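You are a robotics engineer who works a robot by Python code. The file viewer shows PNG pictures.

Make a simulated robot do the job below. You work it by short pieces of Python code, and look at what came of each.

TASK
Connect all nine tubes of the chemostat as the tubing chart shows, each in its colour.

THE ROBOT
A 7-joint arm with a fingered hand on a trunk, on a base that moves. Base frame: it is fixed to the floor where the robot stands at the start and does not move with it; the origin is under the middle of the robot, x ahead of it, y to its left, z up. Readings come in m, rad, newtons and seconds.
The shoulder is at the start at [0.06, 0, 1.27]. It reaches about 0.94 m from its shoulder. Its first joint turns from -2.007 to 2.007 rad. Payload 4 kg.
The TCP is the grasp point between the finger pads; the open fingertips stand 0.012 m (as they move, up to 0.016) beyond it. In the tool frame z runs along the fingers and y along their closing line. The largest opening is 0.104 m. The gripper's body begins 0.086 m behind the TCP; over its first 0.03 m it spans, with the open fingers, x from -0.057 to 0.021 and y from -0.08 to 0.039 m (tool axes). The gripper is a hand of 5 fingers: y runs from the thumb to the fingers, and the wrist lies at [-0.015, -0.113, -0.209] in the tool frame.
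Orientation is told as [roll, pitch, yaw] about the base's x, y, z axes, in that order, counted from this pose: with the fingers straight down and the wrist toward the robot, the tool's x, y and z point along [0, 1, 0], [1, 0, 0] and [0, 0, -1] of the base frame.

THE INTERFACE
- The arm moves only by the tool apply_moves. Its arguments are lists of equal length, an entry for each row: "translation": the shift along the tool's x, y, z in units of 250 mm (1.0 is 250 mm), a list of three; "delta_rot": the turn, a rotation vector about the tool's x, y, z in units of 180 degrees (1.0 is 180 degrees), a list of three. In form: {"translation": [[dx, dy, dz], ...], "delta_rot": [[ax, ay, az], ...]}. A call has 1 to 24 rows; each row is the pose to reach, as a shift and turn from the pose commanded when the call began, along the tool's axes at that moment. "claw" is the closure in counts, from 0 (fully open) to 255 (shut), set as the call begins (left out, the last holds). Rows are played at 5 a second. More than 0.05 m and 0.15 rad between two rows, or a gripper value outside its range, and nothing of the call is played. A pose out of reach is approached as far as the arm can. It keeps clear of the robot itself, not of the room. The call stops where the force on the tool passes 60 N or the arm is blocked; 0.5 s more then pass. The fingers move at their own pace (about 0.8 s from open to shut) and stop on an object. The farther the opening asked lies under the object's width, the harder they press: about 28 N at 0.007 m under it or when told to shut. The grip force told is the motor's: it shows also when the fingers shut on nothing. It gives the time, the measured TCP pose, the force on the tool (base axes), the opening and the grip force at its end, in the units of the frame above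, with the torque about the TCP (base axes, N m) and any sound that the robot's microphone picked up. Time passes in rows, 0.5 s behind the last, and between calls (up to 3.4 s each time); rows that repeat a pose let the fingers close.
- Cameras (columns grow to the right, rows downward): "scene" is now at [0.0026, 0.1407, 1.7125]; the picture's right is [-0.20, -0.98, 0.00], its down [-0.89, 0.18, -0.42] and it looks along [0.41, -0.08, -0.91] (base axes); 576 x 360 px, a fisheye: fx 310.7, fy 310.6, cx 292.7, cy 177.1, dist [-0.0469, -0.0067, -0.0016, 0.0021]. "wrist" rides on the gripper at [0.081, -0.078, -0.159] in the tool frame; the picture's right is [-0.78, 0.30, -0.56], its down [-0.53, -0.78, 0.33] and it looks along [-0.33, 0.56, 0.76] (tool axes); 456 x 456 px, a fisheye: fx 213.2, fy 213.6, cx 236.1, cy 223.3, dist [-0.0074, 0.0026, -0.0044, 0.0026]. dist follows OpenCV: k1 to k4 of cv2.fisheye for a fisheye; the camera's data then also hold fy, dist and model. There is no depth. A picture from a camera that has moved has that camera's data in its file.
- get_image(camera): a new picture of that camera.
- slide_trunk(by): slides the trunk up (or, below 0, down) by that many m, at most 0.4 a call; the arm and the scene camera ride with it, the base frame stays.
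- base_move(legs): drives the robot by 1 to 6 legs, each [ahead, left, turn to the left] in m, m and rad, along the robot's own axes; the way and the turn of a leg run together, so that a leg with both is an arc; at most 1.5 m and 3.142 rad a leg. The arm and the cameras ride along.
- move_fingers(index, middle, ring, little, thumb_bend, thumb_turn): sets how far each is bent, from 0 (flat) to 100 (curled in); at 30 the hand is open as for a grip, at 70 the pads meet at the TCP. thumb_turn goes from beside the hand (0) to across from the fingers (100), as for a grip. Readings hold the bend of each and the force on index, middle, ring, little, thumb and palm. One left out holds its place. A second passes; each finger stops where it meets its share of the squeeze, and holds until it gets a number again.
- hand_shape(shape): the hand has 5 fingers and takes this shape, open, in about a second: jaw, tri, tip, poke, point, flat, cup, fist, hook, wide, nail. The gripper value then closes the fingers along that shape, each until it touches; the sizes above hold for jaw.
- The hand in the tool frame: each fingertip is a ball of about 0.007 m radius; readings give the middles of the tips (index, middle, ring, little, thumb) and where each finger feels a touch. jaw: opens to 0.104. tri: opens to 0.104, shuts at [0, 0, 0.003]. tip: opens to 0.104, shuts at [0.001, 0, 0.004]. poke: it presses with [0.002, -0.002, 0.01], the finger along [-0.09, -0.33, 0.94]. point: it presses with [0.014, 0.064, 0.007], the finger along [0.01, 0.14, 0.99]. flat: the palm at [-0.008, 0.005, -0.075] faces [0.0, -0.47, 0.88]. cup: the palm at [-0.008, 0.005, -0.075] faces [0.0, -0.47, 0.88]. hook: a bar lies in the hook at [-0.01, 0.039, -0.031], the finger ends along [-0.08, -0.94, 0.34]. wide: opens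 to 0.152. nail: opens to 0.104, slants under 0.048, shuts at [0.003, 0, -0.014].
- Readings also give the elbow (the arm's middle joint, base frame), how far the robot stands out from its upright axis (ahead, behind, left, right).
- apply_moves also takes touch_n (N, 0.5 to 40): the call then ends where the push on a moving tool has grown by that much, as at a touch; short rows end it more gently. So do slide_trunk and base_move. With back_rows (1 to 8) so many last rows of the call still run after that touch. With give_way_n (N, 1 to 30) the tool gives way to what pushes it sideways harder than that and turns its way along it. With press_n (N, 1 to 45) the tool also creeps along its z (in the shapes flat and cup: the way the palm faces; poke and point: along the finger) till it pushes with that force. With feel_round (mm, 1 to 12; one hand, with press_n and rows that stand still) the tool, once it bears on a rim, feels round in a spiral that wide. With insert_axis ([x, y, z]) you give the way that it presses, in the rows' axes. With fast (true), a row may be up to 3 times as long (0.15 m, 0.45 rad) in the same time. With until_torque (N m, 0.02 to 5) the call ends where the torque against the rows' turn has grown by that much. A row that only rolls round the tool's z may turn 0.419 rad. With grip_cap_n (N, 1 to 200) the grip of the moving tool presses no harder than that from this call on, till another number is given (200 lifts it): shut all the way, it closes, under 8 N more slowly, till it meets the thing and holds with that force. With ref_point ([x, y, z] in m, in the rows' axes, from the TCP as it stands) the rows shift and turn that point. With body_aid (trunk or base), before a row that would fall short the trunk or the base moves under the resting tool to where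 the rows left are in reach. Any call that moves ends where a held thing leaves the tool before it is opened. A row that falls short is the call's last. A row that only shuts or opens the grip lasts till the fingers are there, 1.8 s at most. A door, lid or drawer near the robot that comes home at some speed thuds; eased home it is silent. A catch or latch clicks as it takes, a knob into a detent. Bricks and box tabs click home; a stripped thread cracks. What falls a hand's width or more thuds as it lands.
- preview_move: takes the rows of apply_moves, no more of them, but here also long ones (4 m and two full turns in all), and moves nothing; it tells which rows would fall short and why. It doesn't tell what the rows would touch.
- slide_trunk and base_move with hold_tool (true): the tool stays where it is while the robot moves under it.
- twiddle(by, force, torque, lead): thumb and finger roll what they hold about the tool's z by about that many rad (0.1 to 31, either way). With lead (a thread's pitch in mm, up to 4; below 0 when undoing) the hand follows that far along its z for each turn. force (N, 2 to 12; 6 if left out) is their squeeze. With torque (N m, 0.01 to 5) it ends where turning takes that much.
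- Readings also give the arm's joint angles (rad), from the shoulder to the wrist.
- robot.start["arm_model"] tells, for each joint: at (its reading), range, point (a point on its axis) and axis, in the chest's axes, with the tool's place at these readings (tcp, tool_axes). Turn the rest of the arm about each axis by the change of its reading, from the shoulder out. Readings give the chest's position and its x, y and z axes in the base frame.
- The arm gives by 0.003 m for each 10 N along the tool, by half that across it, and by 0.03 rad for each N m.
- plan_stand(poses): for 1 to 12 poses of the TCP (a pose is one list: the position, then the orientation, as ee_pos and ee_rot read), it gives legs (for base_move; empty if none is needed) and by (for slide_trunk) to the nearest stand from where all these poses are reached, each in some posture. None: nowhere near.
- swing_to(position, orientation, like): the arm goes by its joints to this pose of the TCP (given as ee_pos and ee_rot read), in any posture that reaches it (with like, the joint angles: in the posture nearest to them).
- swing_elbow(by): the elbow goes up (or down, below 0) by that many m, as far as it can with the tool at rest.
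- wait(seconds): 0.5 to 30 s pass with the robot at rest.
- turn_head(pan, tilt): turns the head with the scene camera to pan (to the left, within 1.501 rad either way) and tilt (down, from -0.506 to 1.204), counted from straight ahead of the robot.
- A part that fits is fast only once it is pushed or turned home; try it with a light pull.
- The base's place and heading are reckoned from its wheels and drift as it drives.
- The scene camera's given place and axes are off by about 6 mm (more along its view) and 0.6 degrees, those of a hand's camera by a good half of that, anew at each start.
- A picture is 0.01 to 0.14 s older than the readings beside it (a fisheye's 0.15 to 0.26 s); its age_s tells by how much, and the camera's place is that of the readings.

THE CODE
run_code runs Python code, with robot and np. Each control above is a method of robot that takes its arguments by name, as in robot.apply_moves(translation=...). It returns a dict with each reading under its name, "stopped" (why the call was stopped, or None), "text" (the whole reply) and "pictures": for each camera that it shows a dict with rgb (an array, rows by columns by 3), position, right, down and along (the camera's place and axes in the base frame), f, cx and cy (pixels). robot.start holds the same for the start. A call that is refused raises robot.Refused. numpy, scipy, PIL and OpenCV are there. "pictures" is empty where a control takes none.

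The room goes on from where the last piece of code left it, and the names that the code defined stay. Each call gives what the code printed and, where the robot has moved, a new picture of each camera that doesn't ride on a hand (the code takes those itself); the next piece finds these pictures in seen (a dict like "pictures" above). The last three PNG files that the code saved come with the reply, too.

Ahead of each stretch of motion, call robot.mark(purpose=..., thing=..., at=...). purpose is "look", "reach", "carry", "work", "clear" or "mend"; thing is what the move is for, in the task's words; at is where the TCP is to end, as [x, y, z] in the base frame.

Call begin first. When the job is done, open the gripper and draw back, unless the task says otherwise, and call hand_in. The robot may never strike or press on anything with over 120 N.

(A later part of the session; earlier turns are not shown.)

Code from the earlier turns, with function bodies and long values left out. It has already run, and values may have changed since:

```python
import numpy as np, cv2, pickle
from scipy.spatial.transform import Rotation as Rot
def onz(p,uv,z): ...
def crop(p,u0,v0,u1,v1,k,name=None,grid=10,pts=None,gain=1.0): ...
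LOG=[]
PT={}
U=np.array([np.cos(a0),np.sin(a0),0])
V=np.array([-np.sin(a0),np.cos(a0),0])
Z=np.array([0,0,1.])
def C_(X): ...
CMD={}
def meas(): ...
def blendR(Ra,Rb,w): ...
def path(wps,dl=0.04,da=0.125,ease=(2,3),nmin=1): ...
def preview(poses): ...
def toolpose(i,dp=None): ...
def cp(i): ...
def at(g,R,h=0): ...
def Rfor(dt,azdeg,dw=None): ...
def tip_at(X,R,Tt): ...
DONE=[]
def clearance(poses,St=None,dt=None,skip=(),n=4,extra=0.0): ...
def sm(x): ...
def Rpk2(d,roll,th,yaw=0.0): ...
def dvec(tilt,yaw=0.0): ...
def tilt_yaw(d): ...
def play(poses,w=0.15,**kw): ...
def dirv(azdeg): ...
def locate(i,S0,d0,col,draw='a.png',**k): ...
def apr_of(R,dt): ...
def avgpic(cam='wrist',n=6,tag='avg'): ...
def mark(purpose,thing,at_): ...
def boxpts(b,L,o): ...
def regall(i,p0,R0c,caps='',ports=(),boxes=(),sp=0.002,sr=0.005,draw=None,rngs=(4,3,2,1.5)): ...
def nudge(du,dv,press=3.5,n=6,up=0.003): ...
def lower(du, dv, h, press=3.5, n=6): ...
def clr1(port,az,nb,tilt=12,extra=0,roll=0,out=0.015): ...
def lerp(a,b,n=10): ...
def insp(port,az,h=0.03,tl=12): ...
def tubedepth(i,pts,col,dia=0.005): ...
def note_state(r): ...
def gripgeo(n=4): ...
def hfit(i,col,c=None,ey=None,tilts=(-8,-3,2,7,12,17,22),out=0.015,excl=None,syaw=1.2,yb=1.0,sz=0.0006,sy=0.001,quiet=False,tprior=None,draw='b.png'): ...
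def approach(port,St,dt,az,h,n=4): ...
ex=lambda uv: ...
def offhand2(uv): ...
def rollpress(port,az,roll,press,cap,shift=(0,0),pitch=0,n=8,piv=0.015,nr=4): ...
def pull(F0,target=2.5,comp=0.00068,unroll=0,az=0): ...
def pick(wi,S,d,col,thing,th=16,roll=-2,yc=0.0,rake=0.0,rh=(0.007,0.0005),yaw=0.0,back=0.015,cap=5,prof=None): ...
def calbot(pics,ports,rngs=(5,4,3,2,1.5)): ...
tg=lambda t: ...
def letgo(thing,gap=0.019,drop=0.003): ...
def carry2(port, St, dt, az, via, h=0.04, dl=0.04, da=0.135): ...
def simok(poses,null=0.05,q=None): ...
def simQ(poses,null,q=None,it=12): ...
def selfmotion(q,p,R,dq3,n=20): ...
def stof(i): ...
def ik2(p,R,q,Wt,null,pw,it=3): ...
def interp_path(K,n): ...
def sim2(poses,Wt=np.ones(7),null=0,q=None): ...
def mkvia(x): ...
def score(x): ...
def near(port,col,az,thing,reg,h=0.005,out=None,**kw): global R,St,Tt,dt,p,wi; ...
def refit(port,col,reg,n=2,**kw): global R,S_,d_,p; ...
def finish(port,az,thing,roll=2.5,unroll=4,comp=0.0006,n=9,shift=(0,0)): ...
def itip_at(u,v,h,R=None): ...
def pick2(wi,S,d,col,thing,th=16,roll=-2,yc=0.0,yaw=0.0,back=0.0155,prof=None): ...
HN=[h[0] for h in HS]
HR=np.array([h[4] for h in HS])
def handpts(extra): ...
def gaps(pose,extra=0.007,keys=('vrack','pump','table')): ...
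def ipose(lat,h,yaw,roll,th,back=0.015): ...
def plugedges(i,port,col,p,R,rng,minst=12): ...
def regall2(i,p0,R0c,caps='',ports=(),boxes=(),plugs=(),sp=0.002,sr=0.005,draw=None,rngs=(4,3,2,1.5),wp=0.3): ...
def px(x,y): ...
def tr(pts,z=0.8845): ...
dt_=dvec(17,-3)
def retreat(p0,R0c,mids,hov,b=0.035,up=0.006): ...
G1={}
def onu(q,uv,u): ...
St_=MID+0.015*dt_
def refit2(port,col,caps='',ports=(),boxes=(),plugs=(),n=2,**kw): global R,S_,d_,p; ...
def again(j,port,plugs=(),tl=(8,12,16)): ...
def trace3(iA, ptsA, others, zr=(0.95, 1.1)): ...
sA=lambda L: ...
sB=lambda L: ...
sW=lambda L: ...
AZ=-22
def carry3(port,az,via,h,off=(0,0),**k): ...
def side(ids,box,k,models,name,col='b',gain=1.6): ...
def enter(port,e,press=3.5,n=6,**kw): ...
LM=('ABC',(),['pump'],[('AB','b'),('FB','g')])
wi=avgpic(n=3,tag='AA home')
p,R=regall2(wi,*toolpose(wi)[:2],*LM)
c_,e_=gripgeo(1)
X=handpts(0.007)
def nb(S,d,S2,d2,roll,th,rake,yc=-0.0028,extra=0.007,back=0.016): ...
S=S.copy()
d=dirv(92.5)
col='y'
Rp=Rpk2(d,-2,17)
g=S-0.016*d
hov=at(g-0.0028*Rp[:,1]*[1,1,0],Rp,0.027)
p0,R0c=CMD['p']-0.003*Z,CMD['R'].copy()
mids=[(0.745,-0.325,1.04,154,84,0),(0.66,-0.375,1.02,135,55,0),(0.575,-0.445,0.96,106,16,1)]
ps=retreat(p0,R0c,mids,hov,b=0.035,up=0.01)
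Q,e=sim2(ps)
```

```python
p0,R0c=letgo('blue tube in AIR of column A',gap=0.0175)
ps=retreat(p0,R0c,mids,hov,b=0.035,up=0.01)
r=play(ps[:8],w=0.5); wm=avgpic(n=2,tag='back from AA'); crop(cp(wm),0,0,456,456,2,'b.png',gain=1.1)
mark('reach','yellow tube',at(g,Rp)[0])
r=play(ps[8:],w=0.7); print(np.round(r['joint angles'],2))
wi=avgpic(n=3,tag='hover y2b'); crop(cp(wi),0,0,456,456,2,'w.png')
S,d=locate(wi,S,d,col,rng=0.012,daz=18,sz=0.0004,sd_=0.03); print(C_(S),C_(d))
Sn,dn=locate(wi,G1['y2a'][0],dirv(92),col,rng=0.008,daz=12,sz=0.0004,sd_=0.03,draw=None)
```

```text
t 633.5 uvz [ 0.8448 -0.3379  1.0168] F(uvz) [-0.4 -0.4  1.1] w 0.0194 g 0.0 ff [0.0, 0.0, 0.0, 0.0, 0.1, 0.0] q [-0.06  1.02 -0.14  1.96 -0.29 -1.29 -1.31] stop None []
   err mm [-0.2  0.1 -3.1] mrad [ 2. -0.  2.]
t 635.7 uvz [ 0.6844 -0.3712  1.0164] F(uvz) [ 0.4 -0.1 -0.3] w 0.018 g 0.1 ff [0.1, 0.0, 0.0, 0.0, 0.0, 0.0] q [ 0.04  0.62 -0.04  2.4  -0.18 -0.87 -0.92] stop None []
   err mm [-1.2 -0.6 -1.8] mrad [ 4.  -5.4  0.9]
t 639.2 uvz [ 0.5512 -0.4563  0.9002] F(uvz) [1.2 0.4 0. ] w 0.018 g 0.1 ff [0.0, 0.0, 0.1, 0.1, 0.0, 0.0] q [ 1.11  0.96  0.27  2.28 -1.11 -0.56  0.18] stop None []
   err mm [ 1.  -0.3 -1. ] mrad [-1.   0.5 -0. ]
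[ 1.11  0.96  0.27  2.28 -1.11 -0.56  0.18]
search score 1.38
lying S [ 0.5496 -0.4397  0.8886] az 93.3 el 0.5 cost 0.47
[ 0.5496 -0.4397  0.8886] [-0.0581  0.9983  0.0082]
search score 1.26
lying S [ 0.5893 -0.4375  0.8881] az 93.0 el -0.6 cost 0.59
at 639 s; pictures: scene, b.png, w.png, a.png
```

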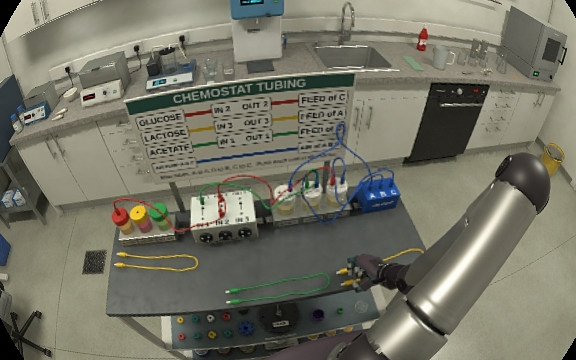

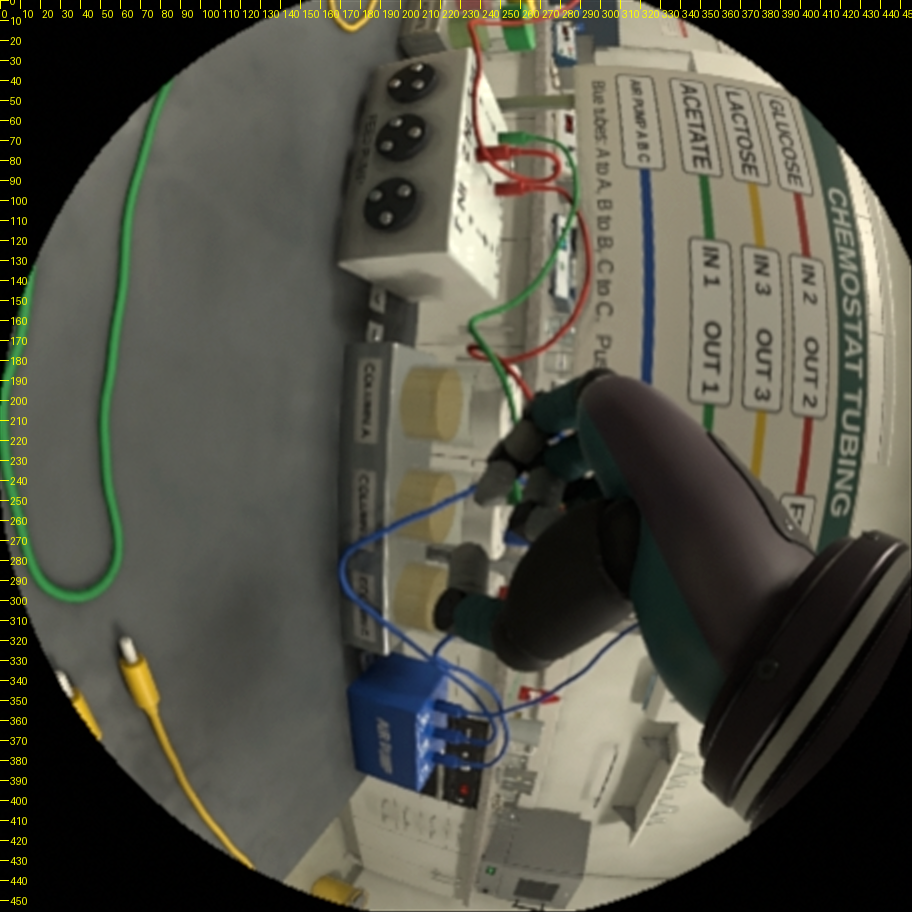

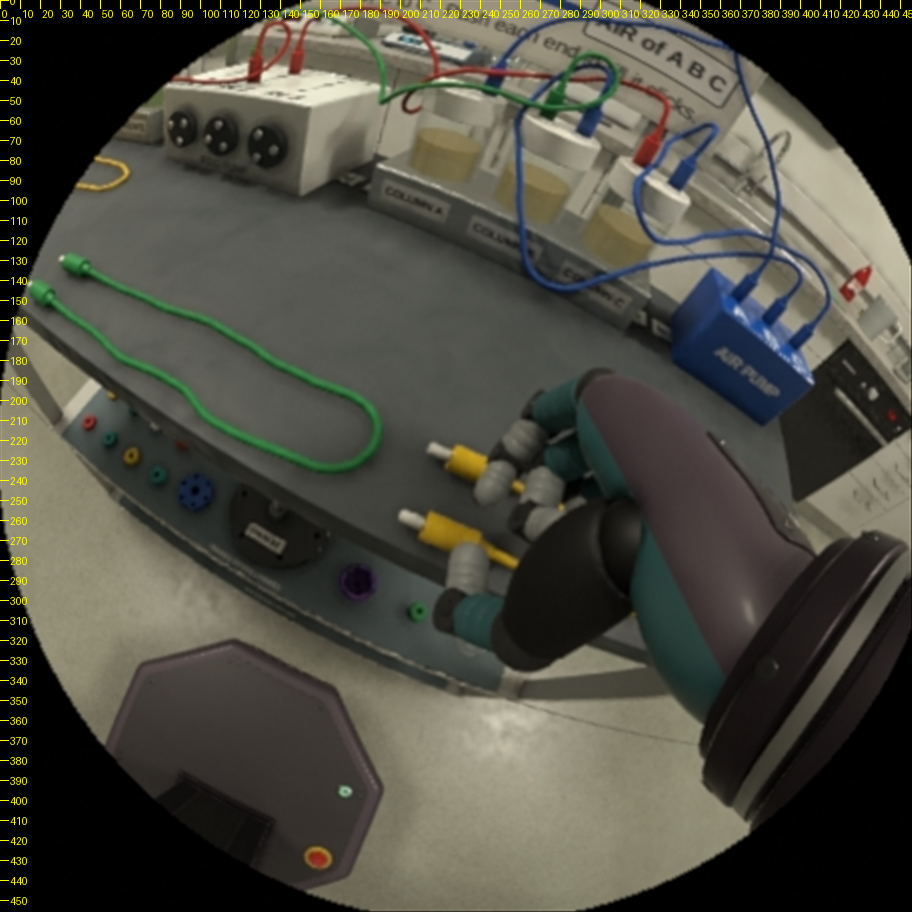

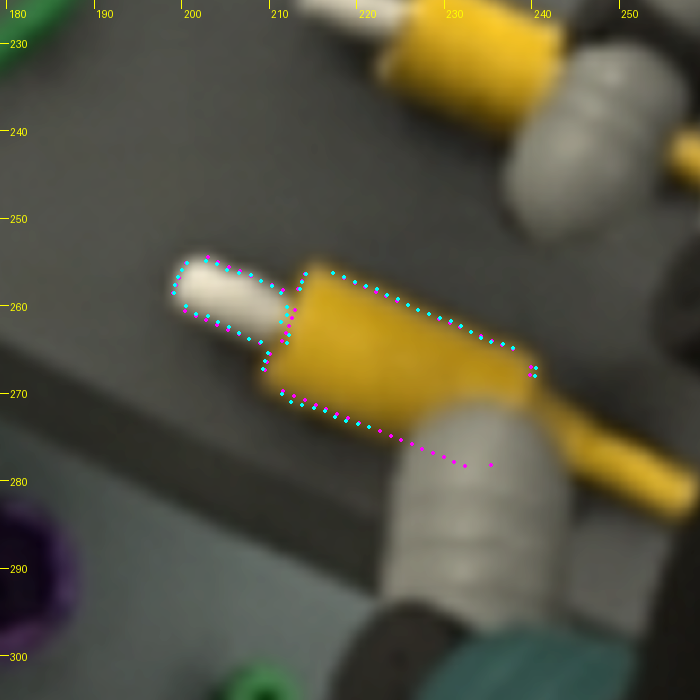

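```python
for uv in ((180,264.7),(200,274),(220,282.5)): print(np.round(C_(np.ravel(onz(cp(wi),np.array(uv),0.882))),4))
res=pick(wi,S,d,'y','yellow tube',th=17,roll=-1.5,yc=-0.0028,rake=0.0025,back=0.016)
if res: wi,St,dt=res; print(np.round(St*1000,1),tilt_yaw(dt))
else: wi=avgpic(n=2,tag='y2b high'); crop(cp(wi),180,210,280,310,8,'b.png')
```

```text
[ 0.536  -0.4149  0.882 ]
[ 0.5366 -0.4347  0.882 ]
[ 0.5375 -0.4543  0.882 ]
t 642.0 uvz [ 0.545  -0.454   0.8714] F(uvz) [-0.1 -0.4  1.3] w 0.0177 g 0.0 ff [0.7, 0.0, 0.1, 0.1, 0.0, 0.0] q [ 1.08  1.06  0.23  2.25 -1.07 -0.59  0.12] stop stopped in row 9: the force on the tool changed by as much as was asked; the commanded pose now lies on the row's line, as far along as the tool got ['touch: [[-0.0023, 0.0118, -0.008], -, -, -, -]', "stopped in row 9: the force on the tool changed by as much as was asked; the commanded pose now lies on the row's line, as far along as the tool got"]
pinch centre off goal mm [-1.3  0.  -2.8] [[-0.0023, 0.0118, -0.008], None, None, None, None]
t 644.2 uvz [ 0.5456 -0.4526  0.8731] F(uvz) [0.3 0.4 4. ] w 0.01 g 5.3 ff [7.8, 0.0, 0.0, 0.0, 4.4, 0.0] q [ 1.08  1.06  0.23  2.24 -1.07 -0.59  0.11] stop None ['mean force: [0.32, 0.29, 3.67]', 'touch: [[0.001, 0.0107, -0.0121], -, -, -, [0.002, -0.007, -0.0132]]']
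[0.0032, 0.0118, -0.014] [0.0033, -0.0126, -0.0171] [[0.001, 0.0107, -0.0121], None, None, None, [0.002, -0.007, -0.0132]]
contact middle [  1.5   1.8 -12.6]
  start 17: tilt 21.3 yaw -2.9 out 14.7 tip [26.4 -1.4 -2.4] prior [-0.7 -0.1 -0.6  0.8] score 0.62
  start 21: tilt 21.3 yaw -3.0 out 14.7 tip [26.4 -1.4 -2.4] prior [-0.7 -0.1 -0.6  0.8] score 0.62
best tilt 21.3 yaw -3.0 tip [26.4 -1.4 -2.4] score 0.62
[15.2 -0.8 -6.7] (np.float64(21.302010977035685), np.float64(-2.954232450121725))
at 644 s; pictures: scene, b.png
```

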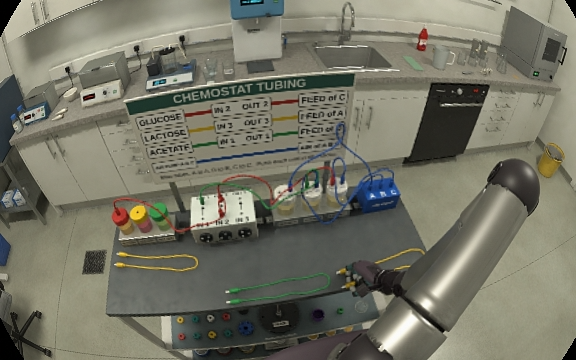

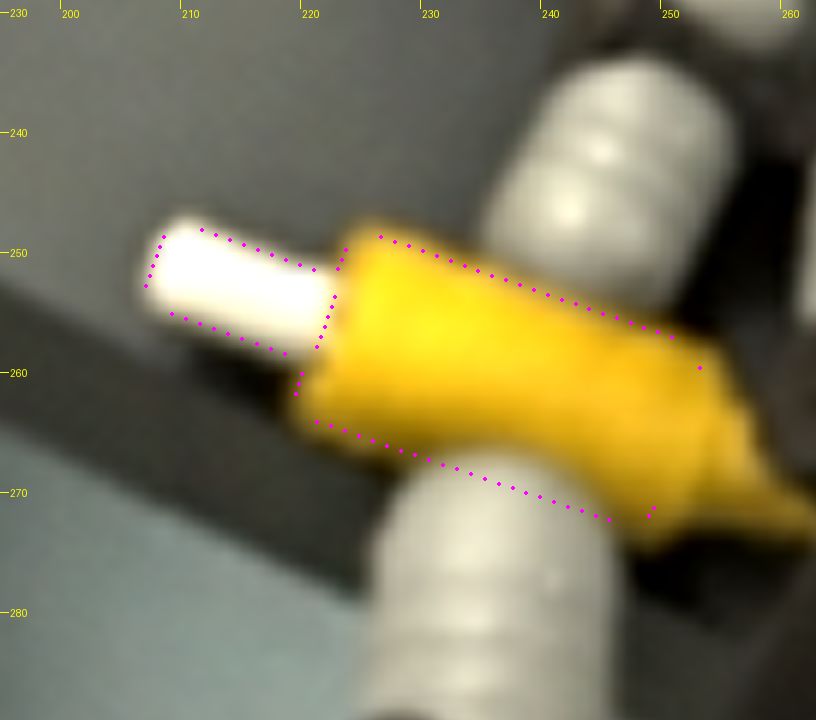

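```python
AZ=-35; print(np.round(apr_of(CMD['R'],dt_),1),C_(CMD['p']))
via=[(0.07,0.547,-0.453,0.895,96.5,1,2),(0.25,0.575,-0.445,0.975,104,16,1),(0.52,0.665,-0.375,1.05,124,52,0),(0.8,0.775,-0.295,1.078,142,84,0)]
poses=carry3('FA',AZ,via,0.036,dl=0.042,da=0.135)
print(len(poses)); clearance(poses,St_,dt_,n=4); Q,e=sim2(poses); print(np.round(Q[::3],2),e); pv=preview(poses)
print([np.round(C_(a)[2],3) for a,b in poses[:4]])
```

```text
[96.3  0.1  2.4] [ 0.5464 -0.4541  0.8719]
start [96.3  0.1  2.4] end mismatch 0.0 0.0
18
clearance: ['table/plug row0 11mm', 'plug AA/plugtip row17 22mm', 'vA/plugtip row17 35mm', 'chart/idip row17 43mm']
[[ 1.08  1.06  0.23  2.24 -1.07 -0.59  0.11]
 [ 0.98  0.73  0.3   2.38 -0.96 -0.48  0.11]
 [ 0.54  0.43  0.19  2.44 -0.52 -0.41 -0.21]
 [-0.03  0.38 -0.08  2.42  0.05 -0.5  -0.75]
 [-0.34  0.5  -0.16  2.35  0.31 -0.76 -1.09]
 [-0.42  0.72 -0.2   2.16  0.26 -1.02 -1.24]
 [-0.35  0.85 -0.23  2.    0.15 -1.04 -1.22]] 1.3623200656146238e-11
18 rows; every row is in reach
fingertips at the last pose, as now bent (base frame): [[0.89, 0.038, 1.067], [0.85, 0.033, 1.089], [0.847, 0.031, 1.107], [0.846, 0.029, 1.12], [0.882, 0.016, 1.066]]
[np.float64(0.885), np.float64(0.912), np.float64(0.947), np.float64(0.974)]
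at 644 s; pictures: scene
```

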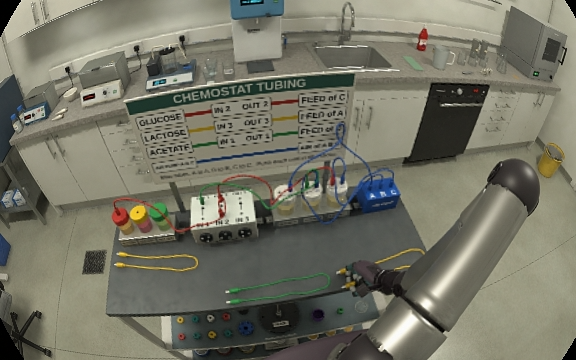

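```python
via=[(0.07,0.555,-0.453,0.893,96.5,1,2),(0.25,0.595,-0.44,0.97,104,16,1),(0.52,0.675,-0.372,1.05,124,52,0),(0.8,0.775,-0.295,1.078,142,84,0)]
poses=carry3('FA',AZ,via,0.036,dl=0.042,da=0.135); print(len(poses),[np.round(C_(a),3).tolist() for a,b in poses[:3]]); clearance(poses,St_,dt_,n=3)
mark('carry','yellow tube to FEED of column A',insp('FA',AZ,-0.012)[0])
r=play(poses,claw=255,grip_cap_n=13,w=0.7)
wi=avgpic(n=4,tag='over FA'); crop(cp(wi),0,0,456,456,2,'w.png')
if r['width']>0.004:
    St,dt=hfit(wi,'y',*gripgeo(2),tilts=(-6,2,10,18,26))
    LM=('ABC',(),['pump'],[('AA','b'),('FB','g')])
    p,R=regall2(wi,CMD['p'],CMD['R'],*LM,draw='a.png'); print('tip-port',C_(p+R@(St+0.012*dt)-PT['FA'])*1000,C_(R@dt))
```

```text
start [96.3  0.1  2.4] end mismatch 0.0 0.0
18 [[0.551, -0.454, 0.884], [0.562, -0.452, 0.909], [0.578, -0.447, 0.942]]
clearance: ['table/plug row0 10mm', 'plug AA/plugtip row17 22mm', 'vA/plugtip row17 35mm']
t 648.9 uvz [ 0.8439 -0.3092  1.0645] F(uvz) [-1.   0.8 -0.2] w 0.006 g 11.8 ff [9.5, 0.0, 0.0, 0.1, 10.0, 0.0] q [-0.41  0.86 -0.29  2.    0.15 -1.04 -1.16] stop None ['touch: [[0.0031, 0.0063, -0.0131], -, -, -, [0.0019, -0.0069, -0.0135]]']
   err mm [-0.6  2.4 -0.6] mrad [ 0.9  5.  -2. ]
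  start -6: tilt -8.3 yaw 2.3 out 18.1 tip [ 31.7   1.2 -16.7] prior [ 0.4 -0.3  0.1  0. ] score 1.49
  start 2: tilt -8.7 yaw 2.3 out 18.2 tip [ 31.8   1.1 -17. ] prior [ 0.4 -0.3  0.   0. ] score 1.49
  start 10: tilt -8.9 yaw 2.1 out 18.2 tip [ 31.7   1.1 -17. ] prior [ 0.4 -0.2 -0.1  0. ] score 1.47
  start 18: tilt 22.6 yaw -1.7 out 13.3 tip [25.3 -2.9 -2.4] prior [-1.7  0.6 -0.4  0. ] score 1.55
  start 26: tilt 22.3 yaw -1.7 out 13.3 tip [25.3 -2.8 -2.6] prior [-1.6  0.5 -0.4  0. ] score 1.53
best tilt -8.9 yaw 2.1 tip [ 31.7   1.1 -17. ] score 1.47
regall2 shift [ 0.5 -0.3 -3.1] mrad [ 0.8 -4.3  4.3] sd [0.28 0.07 0.08] cost 0.83 n 219 {}
tip-port [-6.1049 10.993  33.401 ] [-0.3035  0.325  -0.8957]
at 649 s; pictures: scene, w.png, b.png, a.png
```

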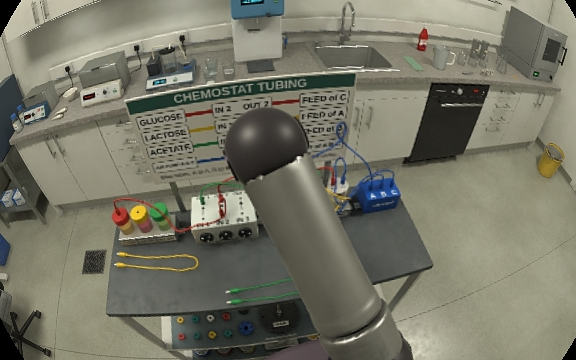

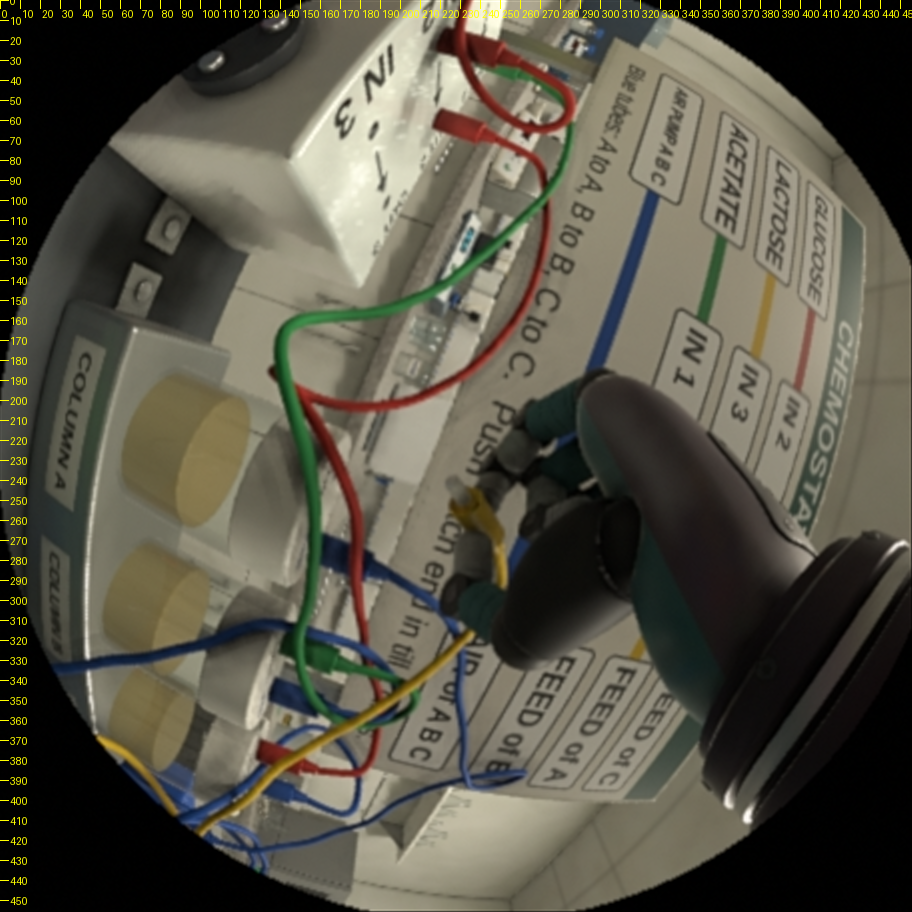

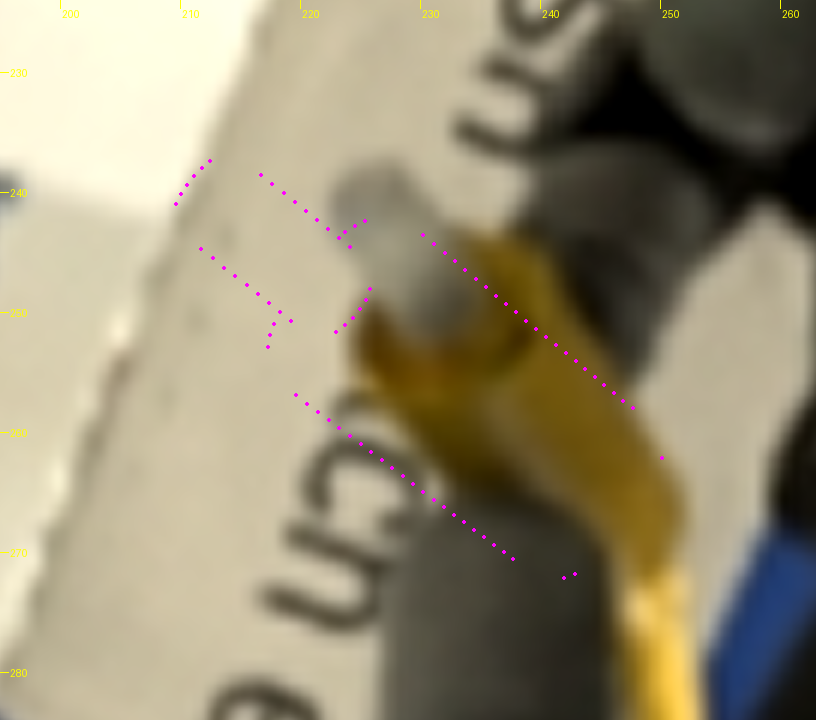

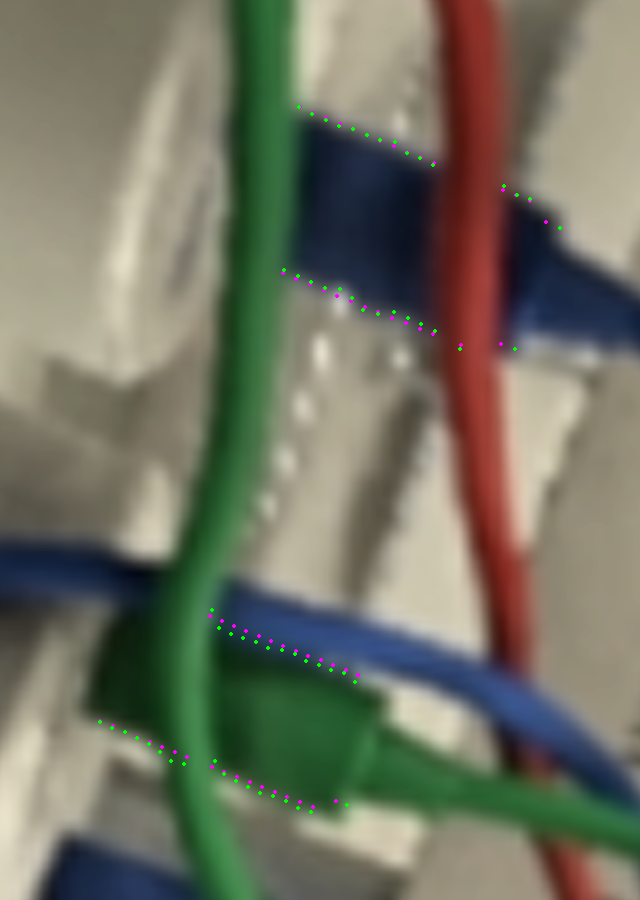

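```python
St,dt=hfit(wi,'y',*gripgeo(2),tilts=(-28,-36,-44,-52),out=0.0145,syaw=2.5)
print('tip-port',C_(p+R@(St+0.012*dt)-PT['FA'])*1000,C_(R@dt))
si=avgpic('scene',n=3,tag='scene over FA'); crop(cp(si),300,150,440,310,7,'a.png',grid=20,gain=1.2)
crop(cp(wi),20,330,200,456,6,'w.png',grid=20,gain=1.3)
```

```text
start -28: tilt -30.2 yaw 1.8 out 15.2 tip [ 25.2   1.5 -26.4] prior [ 1.  -1.  -1.1  0. ] score 0.70
  start -36: tilt -30.2 yaw 1.8 out 15.2 tip [ 25.2   1.4 -26.4] prior [ 1.  -1.  -1.1  0. ] score 0.73
  start -44: tilt -30.0 yaw 2.0 out 15.1 tip [ 25.2   1.5 -26.2] prior [ 1. -1. -1.  0.] score 0.73
  start -52: tilt -45.9 yaw 8.3 out 15.3 tip [ 21.1   2.8 -31.5] prior [-0.7  0.6  1.   0. ] score 1.63
best tilt -30.2 yaw 1.8 tip [ 25.2   1.5 -26.4] score 0.70
tip-port [-11.9101  15.0205  42.4277] [-0.5547  0.4853 -0.6758]
at 649 s; pictures: b.png, a.png, w.png
```

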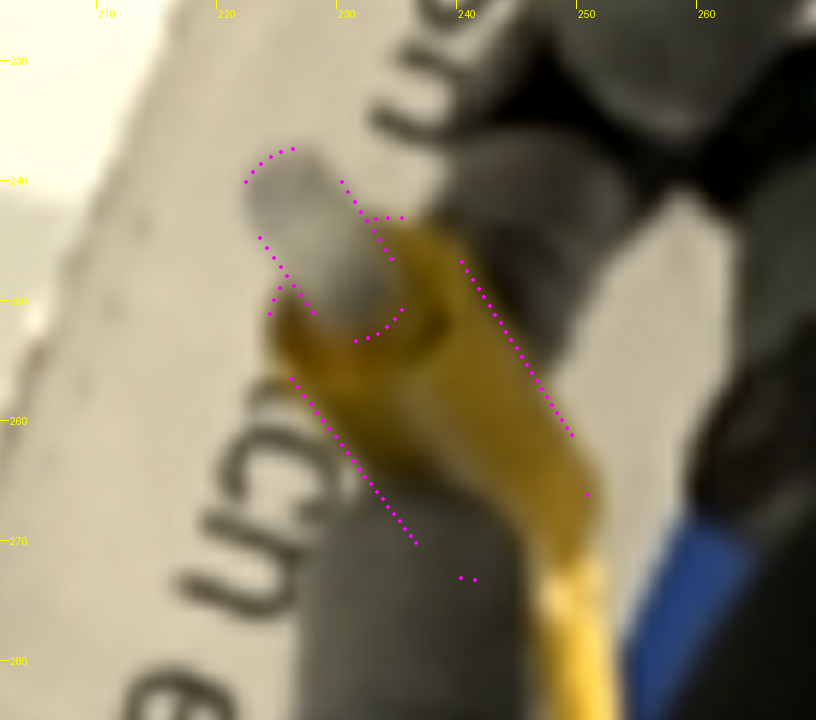

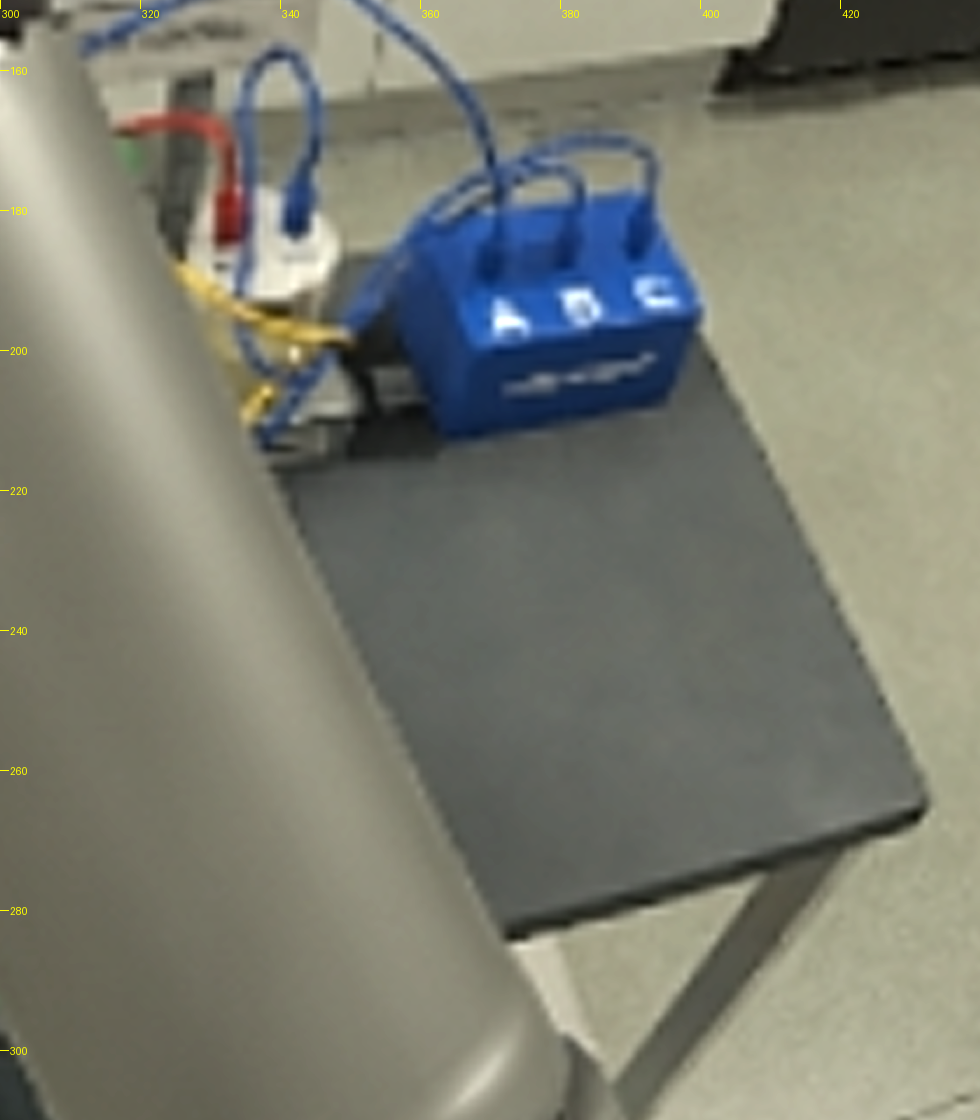

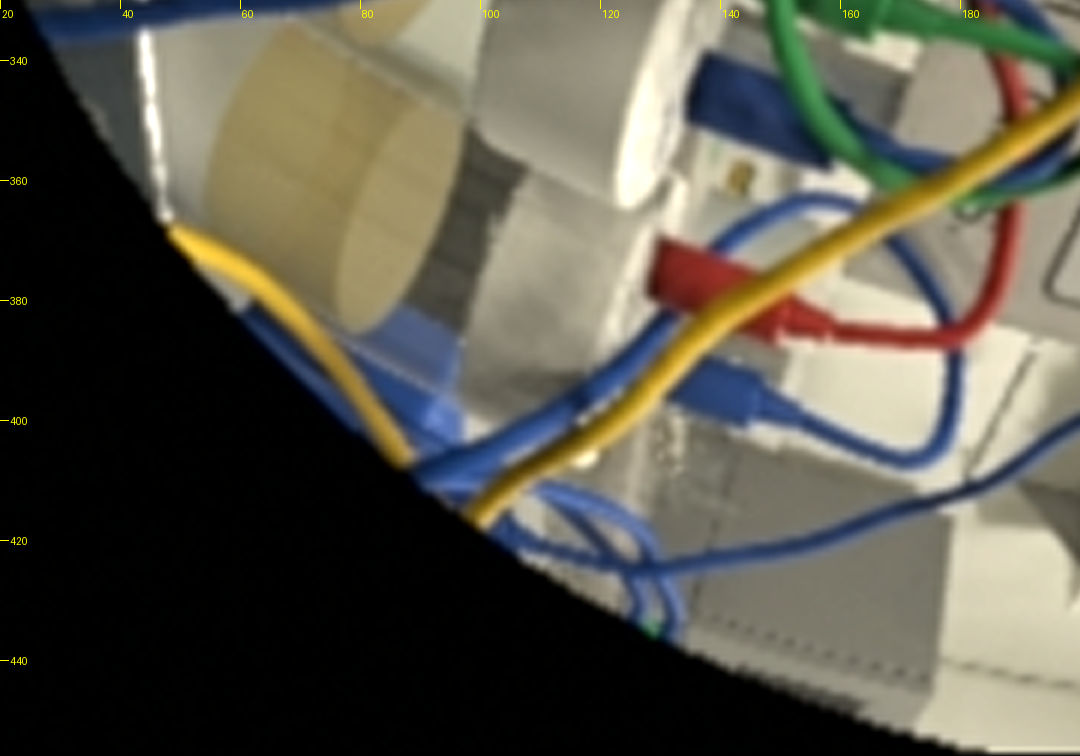

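```python
dt=dvec(-31.5,2.5); Tt=np.array([0.0249,0.0013,-0.0268]); St=Tt-0.012*dt; cpin=St-0.015*dt; print(np.round(cpin*1000,1))
for az in (-35,-42,-48):
    for tl in (-10,-14):
        Ri=Rfor(dvec(tl,2.0),az); print(az,tl,end=' '); clearance([tip_at(PT['FA']-0.002*Z,Ri,Tt)],n=5)
ps=[tip_at(PT['FA']+0.016*Z,Rfor(dvec(-11,2.0),-42),Tt)]; print(np.degrees(Rot.from_matrix(ps[0][1]@CMD['R'].T).magnitude()))
Q,e=sim2(path(ps)); print(np.round(Q[-1],2))
```

```text
[  1.9   0.1 -12.7]
-35 -10 clearance: ['plug AA/tip_ row0 -0mm', 'vA/tmcp row0 11mm', 'table/cam row0 14mm', 'pump/palm row0 35mm', 'vB/tprox row0 35mm']
-35 -14 clearance: ['plug AA/tip_ row0 2mm', 'table/cam row0 5mm', 'vA/tmcp row0 10mm', 'pump/palm row0 32mm', 'vB/tprox row0 37mm']
-42 -10 clearance: ['plug AA/tip_ row0 3mm', 'vA/tmcp row0 12mm', 'table/cam row0 14mm', 'pump/palm row0 33mm', 'chart/idip row0 39mm']
-42 -14 clearance: ['table/cam row0 5mm', 'plug AA/tip_ row0 5mm', 'vA/tmcp row0 11mm', 'pump/palm row0 29mm', 'chart/idip row0 40mm']
-48 -10 clearance: ['plug AA/ttip row0 5mm', 'vA/idip row0 12mm', 'table/cam row0 14mm', 'pump/palm row0 31mm', 'chart/idip row0 37mm']
-48 -14 clearance: ['table/cam row0 5mm', 'plug AA/ttip row0 6mm', 'vA/tmcp row0 12mm', 'pump/palm row0 28mm', 'chart/idip row0 38mm']
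29.373057259077036
[-0.55  1.21 -0.35  1.84  0.54 -1.45 -1.49]
at 649 s; pictures: none, as the robot has not moved
```

```python
AZ=-40; CMD['p']=p.copy(); CMD['R']=blendR(CMD['R'],R,0.7); R0c=CMD['R'].copy(); Ri=Rfor(dvec(-11,1.5),AZ)
cur=C_(CMD['p']+R0c@Tt-PT['FA'])*1000; end=np.array([1,0,15.]); print(cur,C_(Ri@dt))
poses=[]
for f in np.linspace(0,1,8)[1:]:
    o=cur+(end-cur)*np.array([sm(min(1,1.25*f)),sm(min(1,1.1*f)),sm(f)]); poses.append(tip_at(PT['FA']+1e-3*(o[0]*U+o[1]*V+o[2]*Z),blendR(R0c,Ri,sm(f)),Tt))
poses.append(poses[-1]); clearance(poses,n=4)
mark('work','yellow tube into FEED of column A',insp('FA',AZ,-0.012)[0])
r=play(poses,w=0); wi=avgpic(n=4,tag='FA near'); crop(cp(wi),0,0,456,456,2,'w.png')
refit2('FA','y',*LM,syaw=2.5)
```

```text
[-12.2822  15.073   42.8474] [-0.2545  0.2408 -0.9366]
clearance: ['plug AA/tip_ row6 3mm', 'vA/tmeta row6 25mm', 'table/cam row6 28mm', 'chart/idip row4 34mm']
t 651.0 uvz [ 0.8486 -0.3198  1.0515] F(uvz) [ 0.1 -0.   0.3] w 0.0063 g 13.1 ff [11.3, 0.0, 0.0, 0.1, 11.5, 0.0] q [-0.53  1.2  -0.36  1.86  0.48 -1.47 -1.46] stop None ['touch: [[0.0021, 0.0061, -0.0129], -, -, -, [0.0026, -0.0072, -0.0134]]']
   err mm [ 0.  -1.2  4. ] mrad [ 0.1  2.9 -3. ]
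regall2 shift [-0.9 -1.2  2. ] mrad [ 5.7 -6.2  1.8] sd [0.18 0.08 0.1 ] cost 0.92 n 150 {}
[  2.4  -0.4 -13.2] [-0.012  0.996  0.088]
  start -35: tilt -43.5 yaw 6.1 out 18.4 tip [ 24.4   1.6 -33.2] prior [-0.   0.2  0.5  0. ] score 1.20
  start -31: tilt -31.3 yaw 2.4 out 13.4 tip [ 24.4  -1.6 -25.3] prior [-1.1  0.9 -0.7  0. ] score 1.23
  start -28: tilt -31.7 yaw 2.5 out 13.7 tip [ 24.5  -1.6 -25.6] prior [-1.   0.8 -0.7  0. ] score 1.24
best tilt -43.5 yaw 6.1 tip [ 24.4   1.6 -33.2] score 1.20
tip-port [-4.4491  3.3464 16.2431] [-0.3479  0.4144 -0.841 ]
at 651 s; pictures: scene, w.png, a.png, b.png
```

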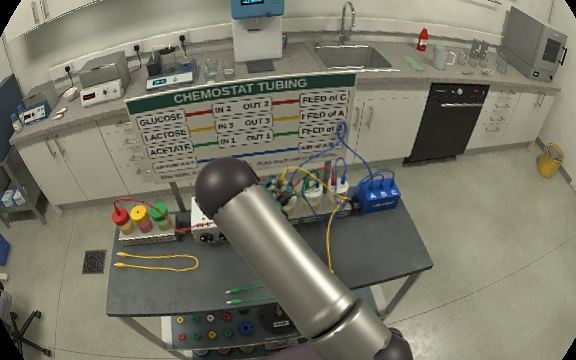

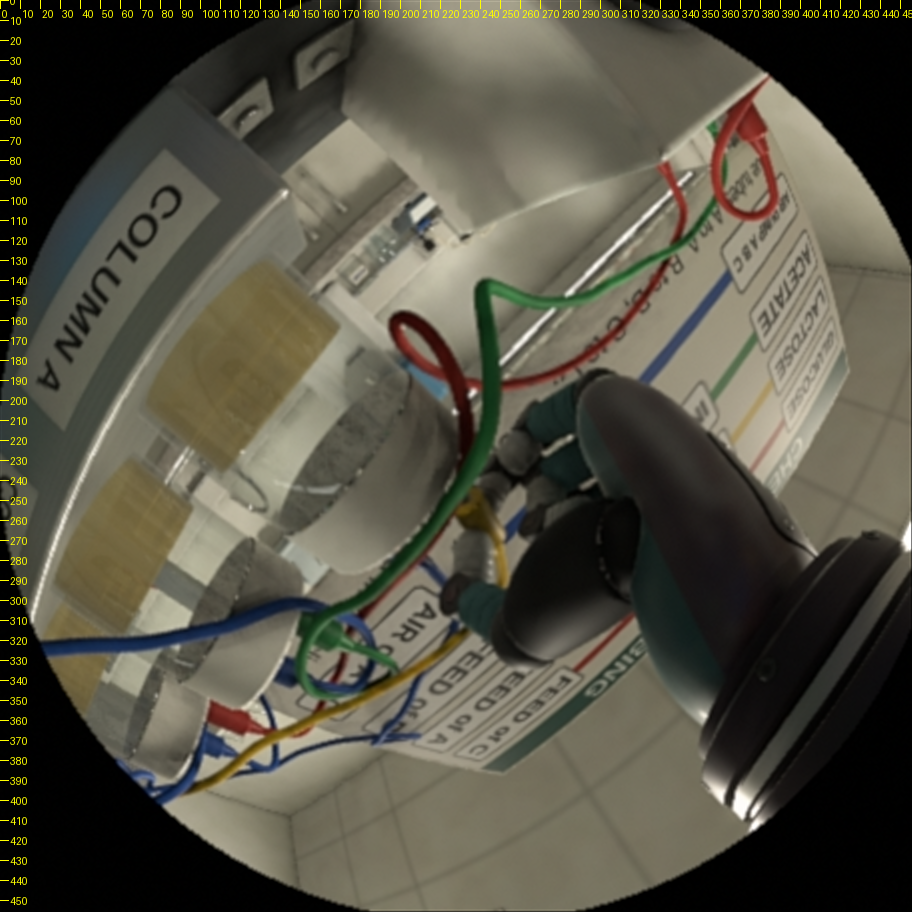

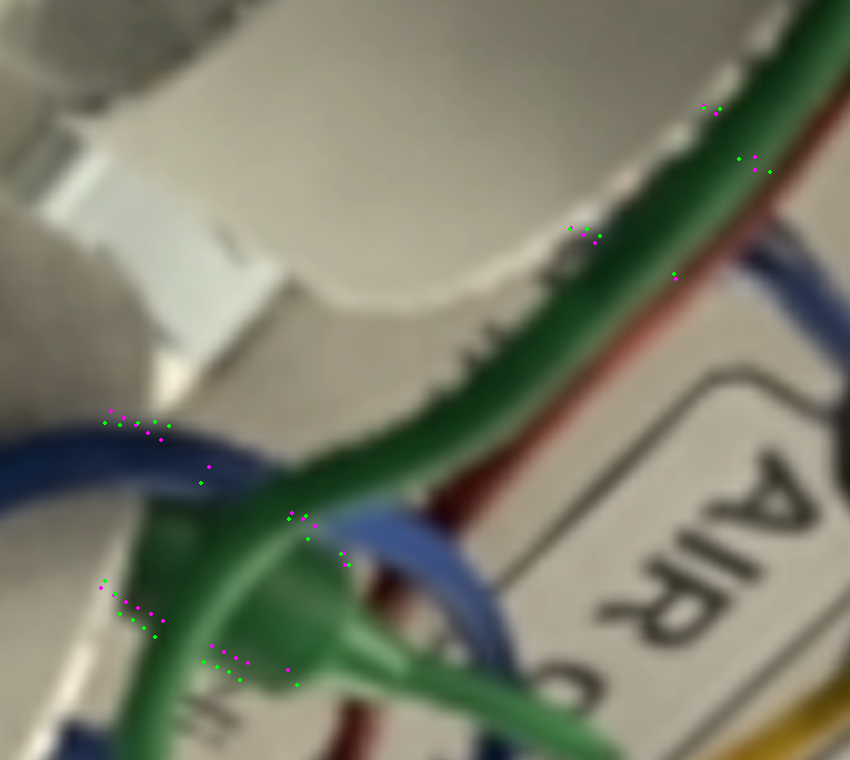

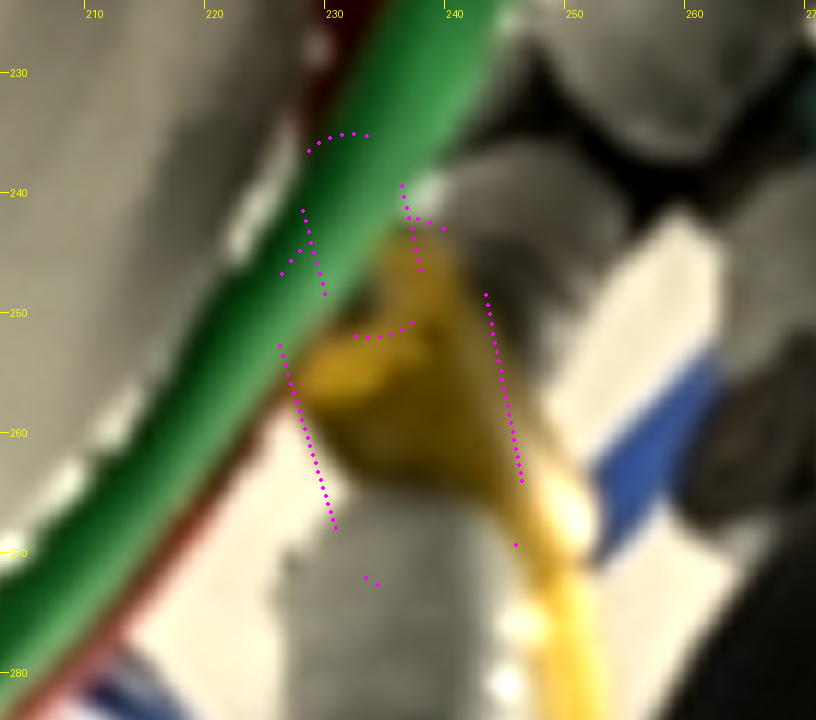

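```python
side([wi-2,wi],(212,230,264,288),15,[(St,dt)],'b.png',col='y',gain=1.4); print(LOG[wi-2]['tag'])
for caps_,bx,pl in (('ABC',[],[]),('ABC',['pump'],[]),('A',['pump'],[]),('BC',['pump'],[('FC','r')]),('ABC',['pump'],[('FC','r'),('AC','b')]),('ABC',['pump'],[('FC','r'),('FB','g')])):
    pa,Ra=regall2(wi,*toolpose(wi)[:2],caps_,(),bx,pl); print('   ',caps_,bx,pl,np.round(C_(pa+Ra@Tt-PT['FA'])*1000,1))
print('cmd',np.round(C_(CMD['p']+CMD['R']@Tt-PT['FA'])*1000,1),'meas',np.round(C_(meas()[0]+meas()[1]@Tt-PT['FA'])*1000,1))
pa,Ra=regall(wi,*toolpose(wi)[:2],'ABC',(),['pump'],draw='a.png')
```

```text
over FA
regall2 shift [-0.3 -0.4 -1.6] mrad [ 6.2 -1.3  6.9] sd [0.42 0.15 0.28] cost 0.56 n 65 {}
    ABC [] [] [ 0.1 -1.  16.9]
regall2 shift [ 0.2 -0.7 -1.3] mrad [ 8.  -1.2  1.5] sd [0.18 0.09 0.09] cost 0.65 n 119 {}
    ABC ['pump'] [] [ 0.7 -1.1 17.2]
regall2 shift [ 0.6 -0.4 -1. ] mrad [ 4.6 -0.3  2.7] sd [0.28 0.27 0.22] cost 0.59 n 84 {}
    A ['pump'] [] [ 1.1 -0.9 17.4]
regall2 shift [ 0.2 -1.  -1.4] mrad [ 6.9 -1.2  5.7] sd [0.2  0.15 0.1 ] cost 0.93 n 135 {}
    BC ['pump'] [('FC', 'r')] [ 0.7 -1.5 17.1]
regall2 shift [ 0.4 -0.7 -1.3] mrad [ 8.  -0.5  3.6] sd [0.18 0.08 0.09] cost 0.81 n 180 {}
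    ABC ['pump'] [('FC', 'r'), ('AC', 'b')] [ 0.8 -1.2 17.1]
regall2 shift [ 0.5 -0.7 -1.3] mrad [ 8.1 -0.   2.4] sd [0.17 0.08 0.09] cost 1.01 n 177 {}
    ABC ['pump'] [('FC', 'r'), ('FB', 'g')] [ 0.9 -1.1 17.2]
cmd [ 1. -0. 15.] meas [ 1.  -1.2 19.1]
regall shift [ 0.2 -0.7 -1.3] mrad [ 8.  -1.2  1.5] sd [0.18 0.09 0.09] cost 0.65 n 119 {}
at 651 s; pictures: b.png, a.png
```

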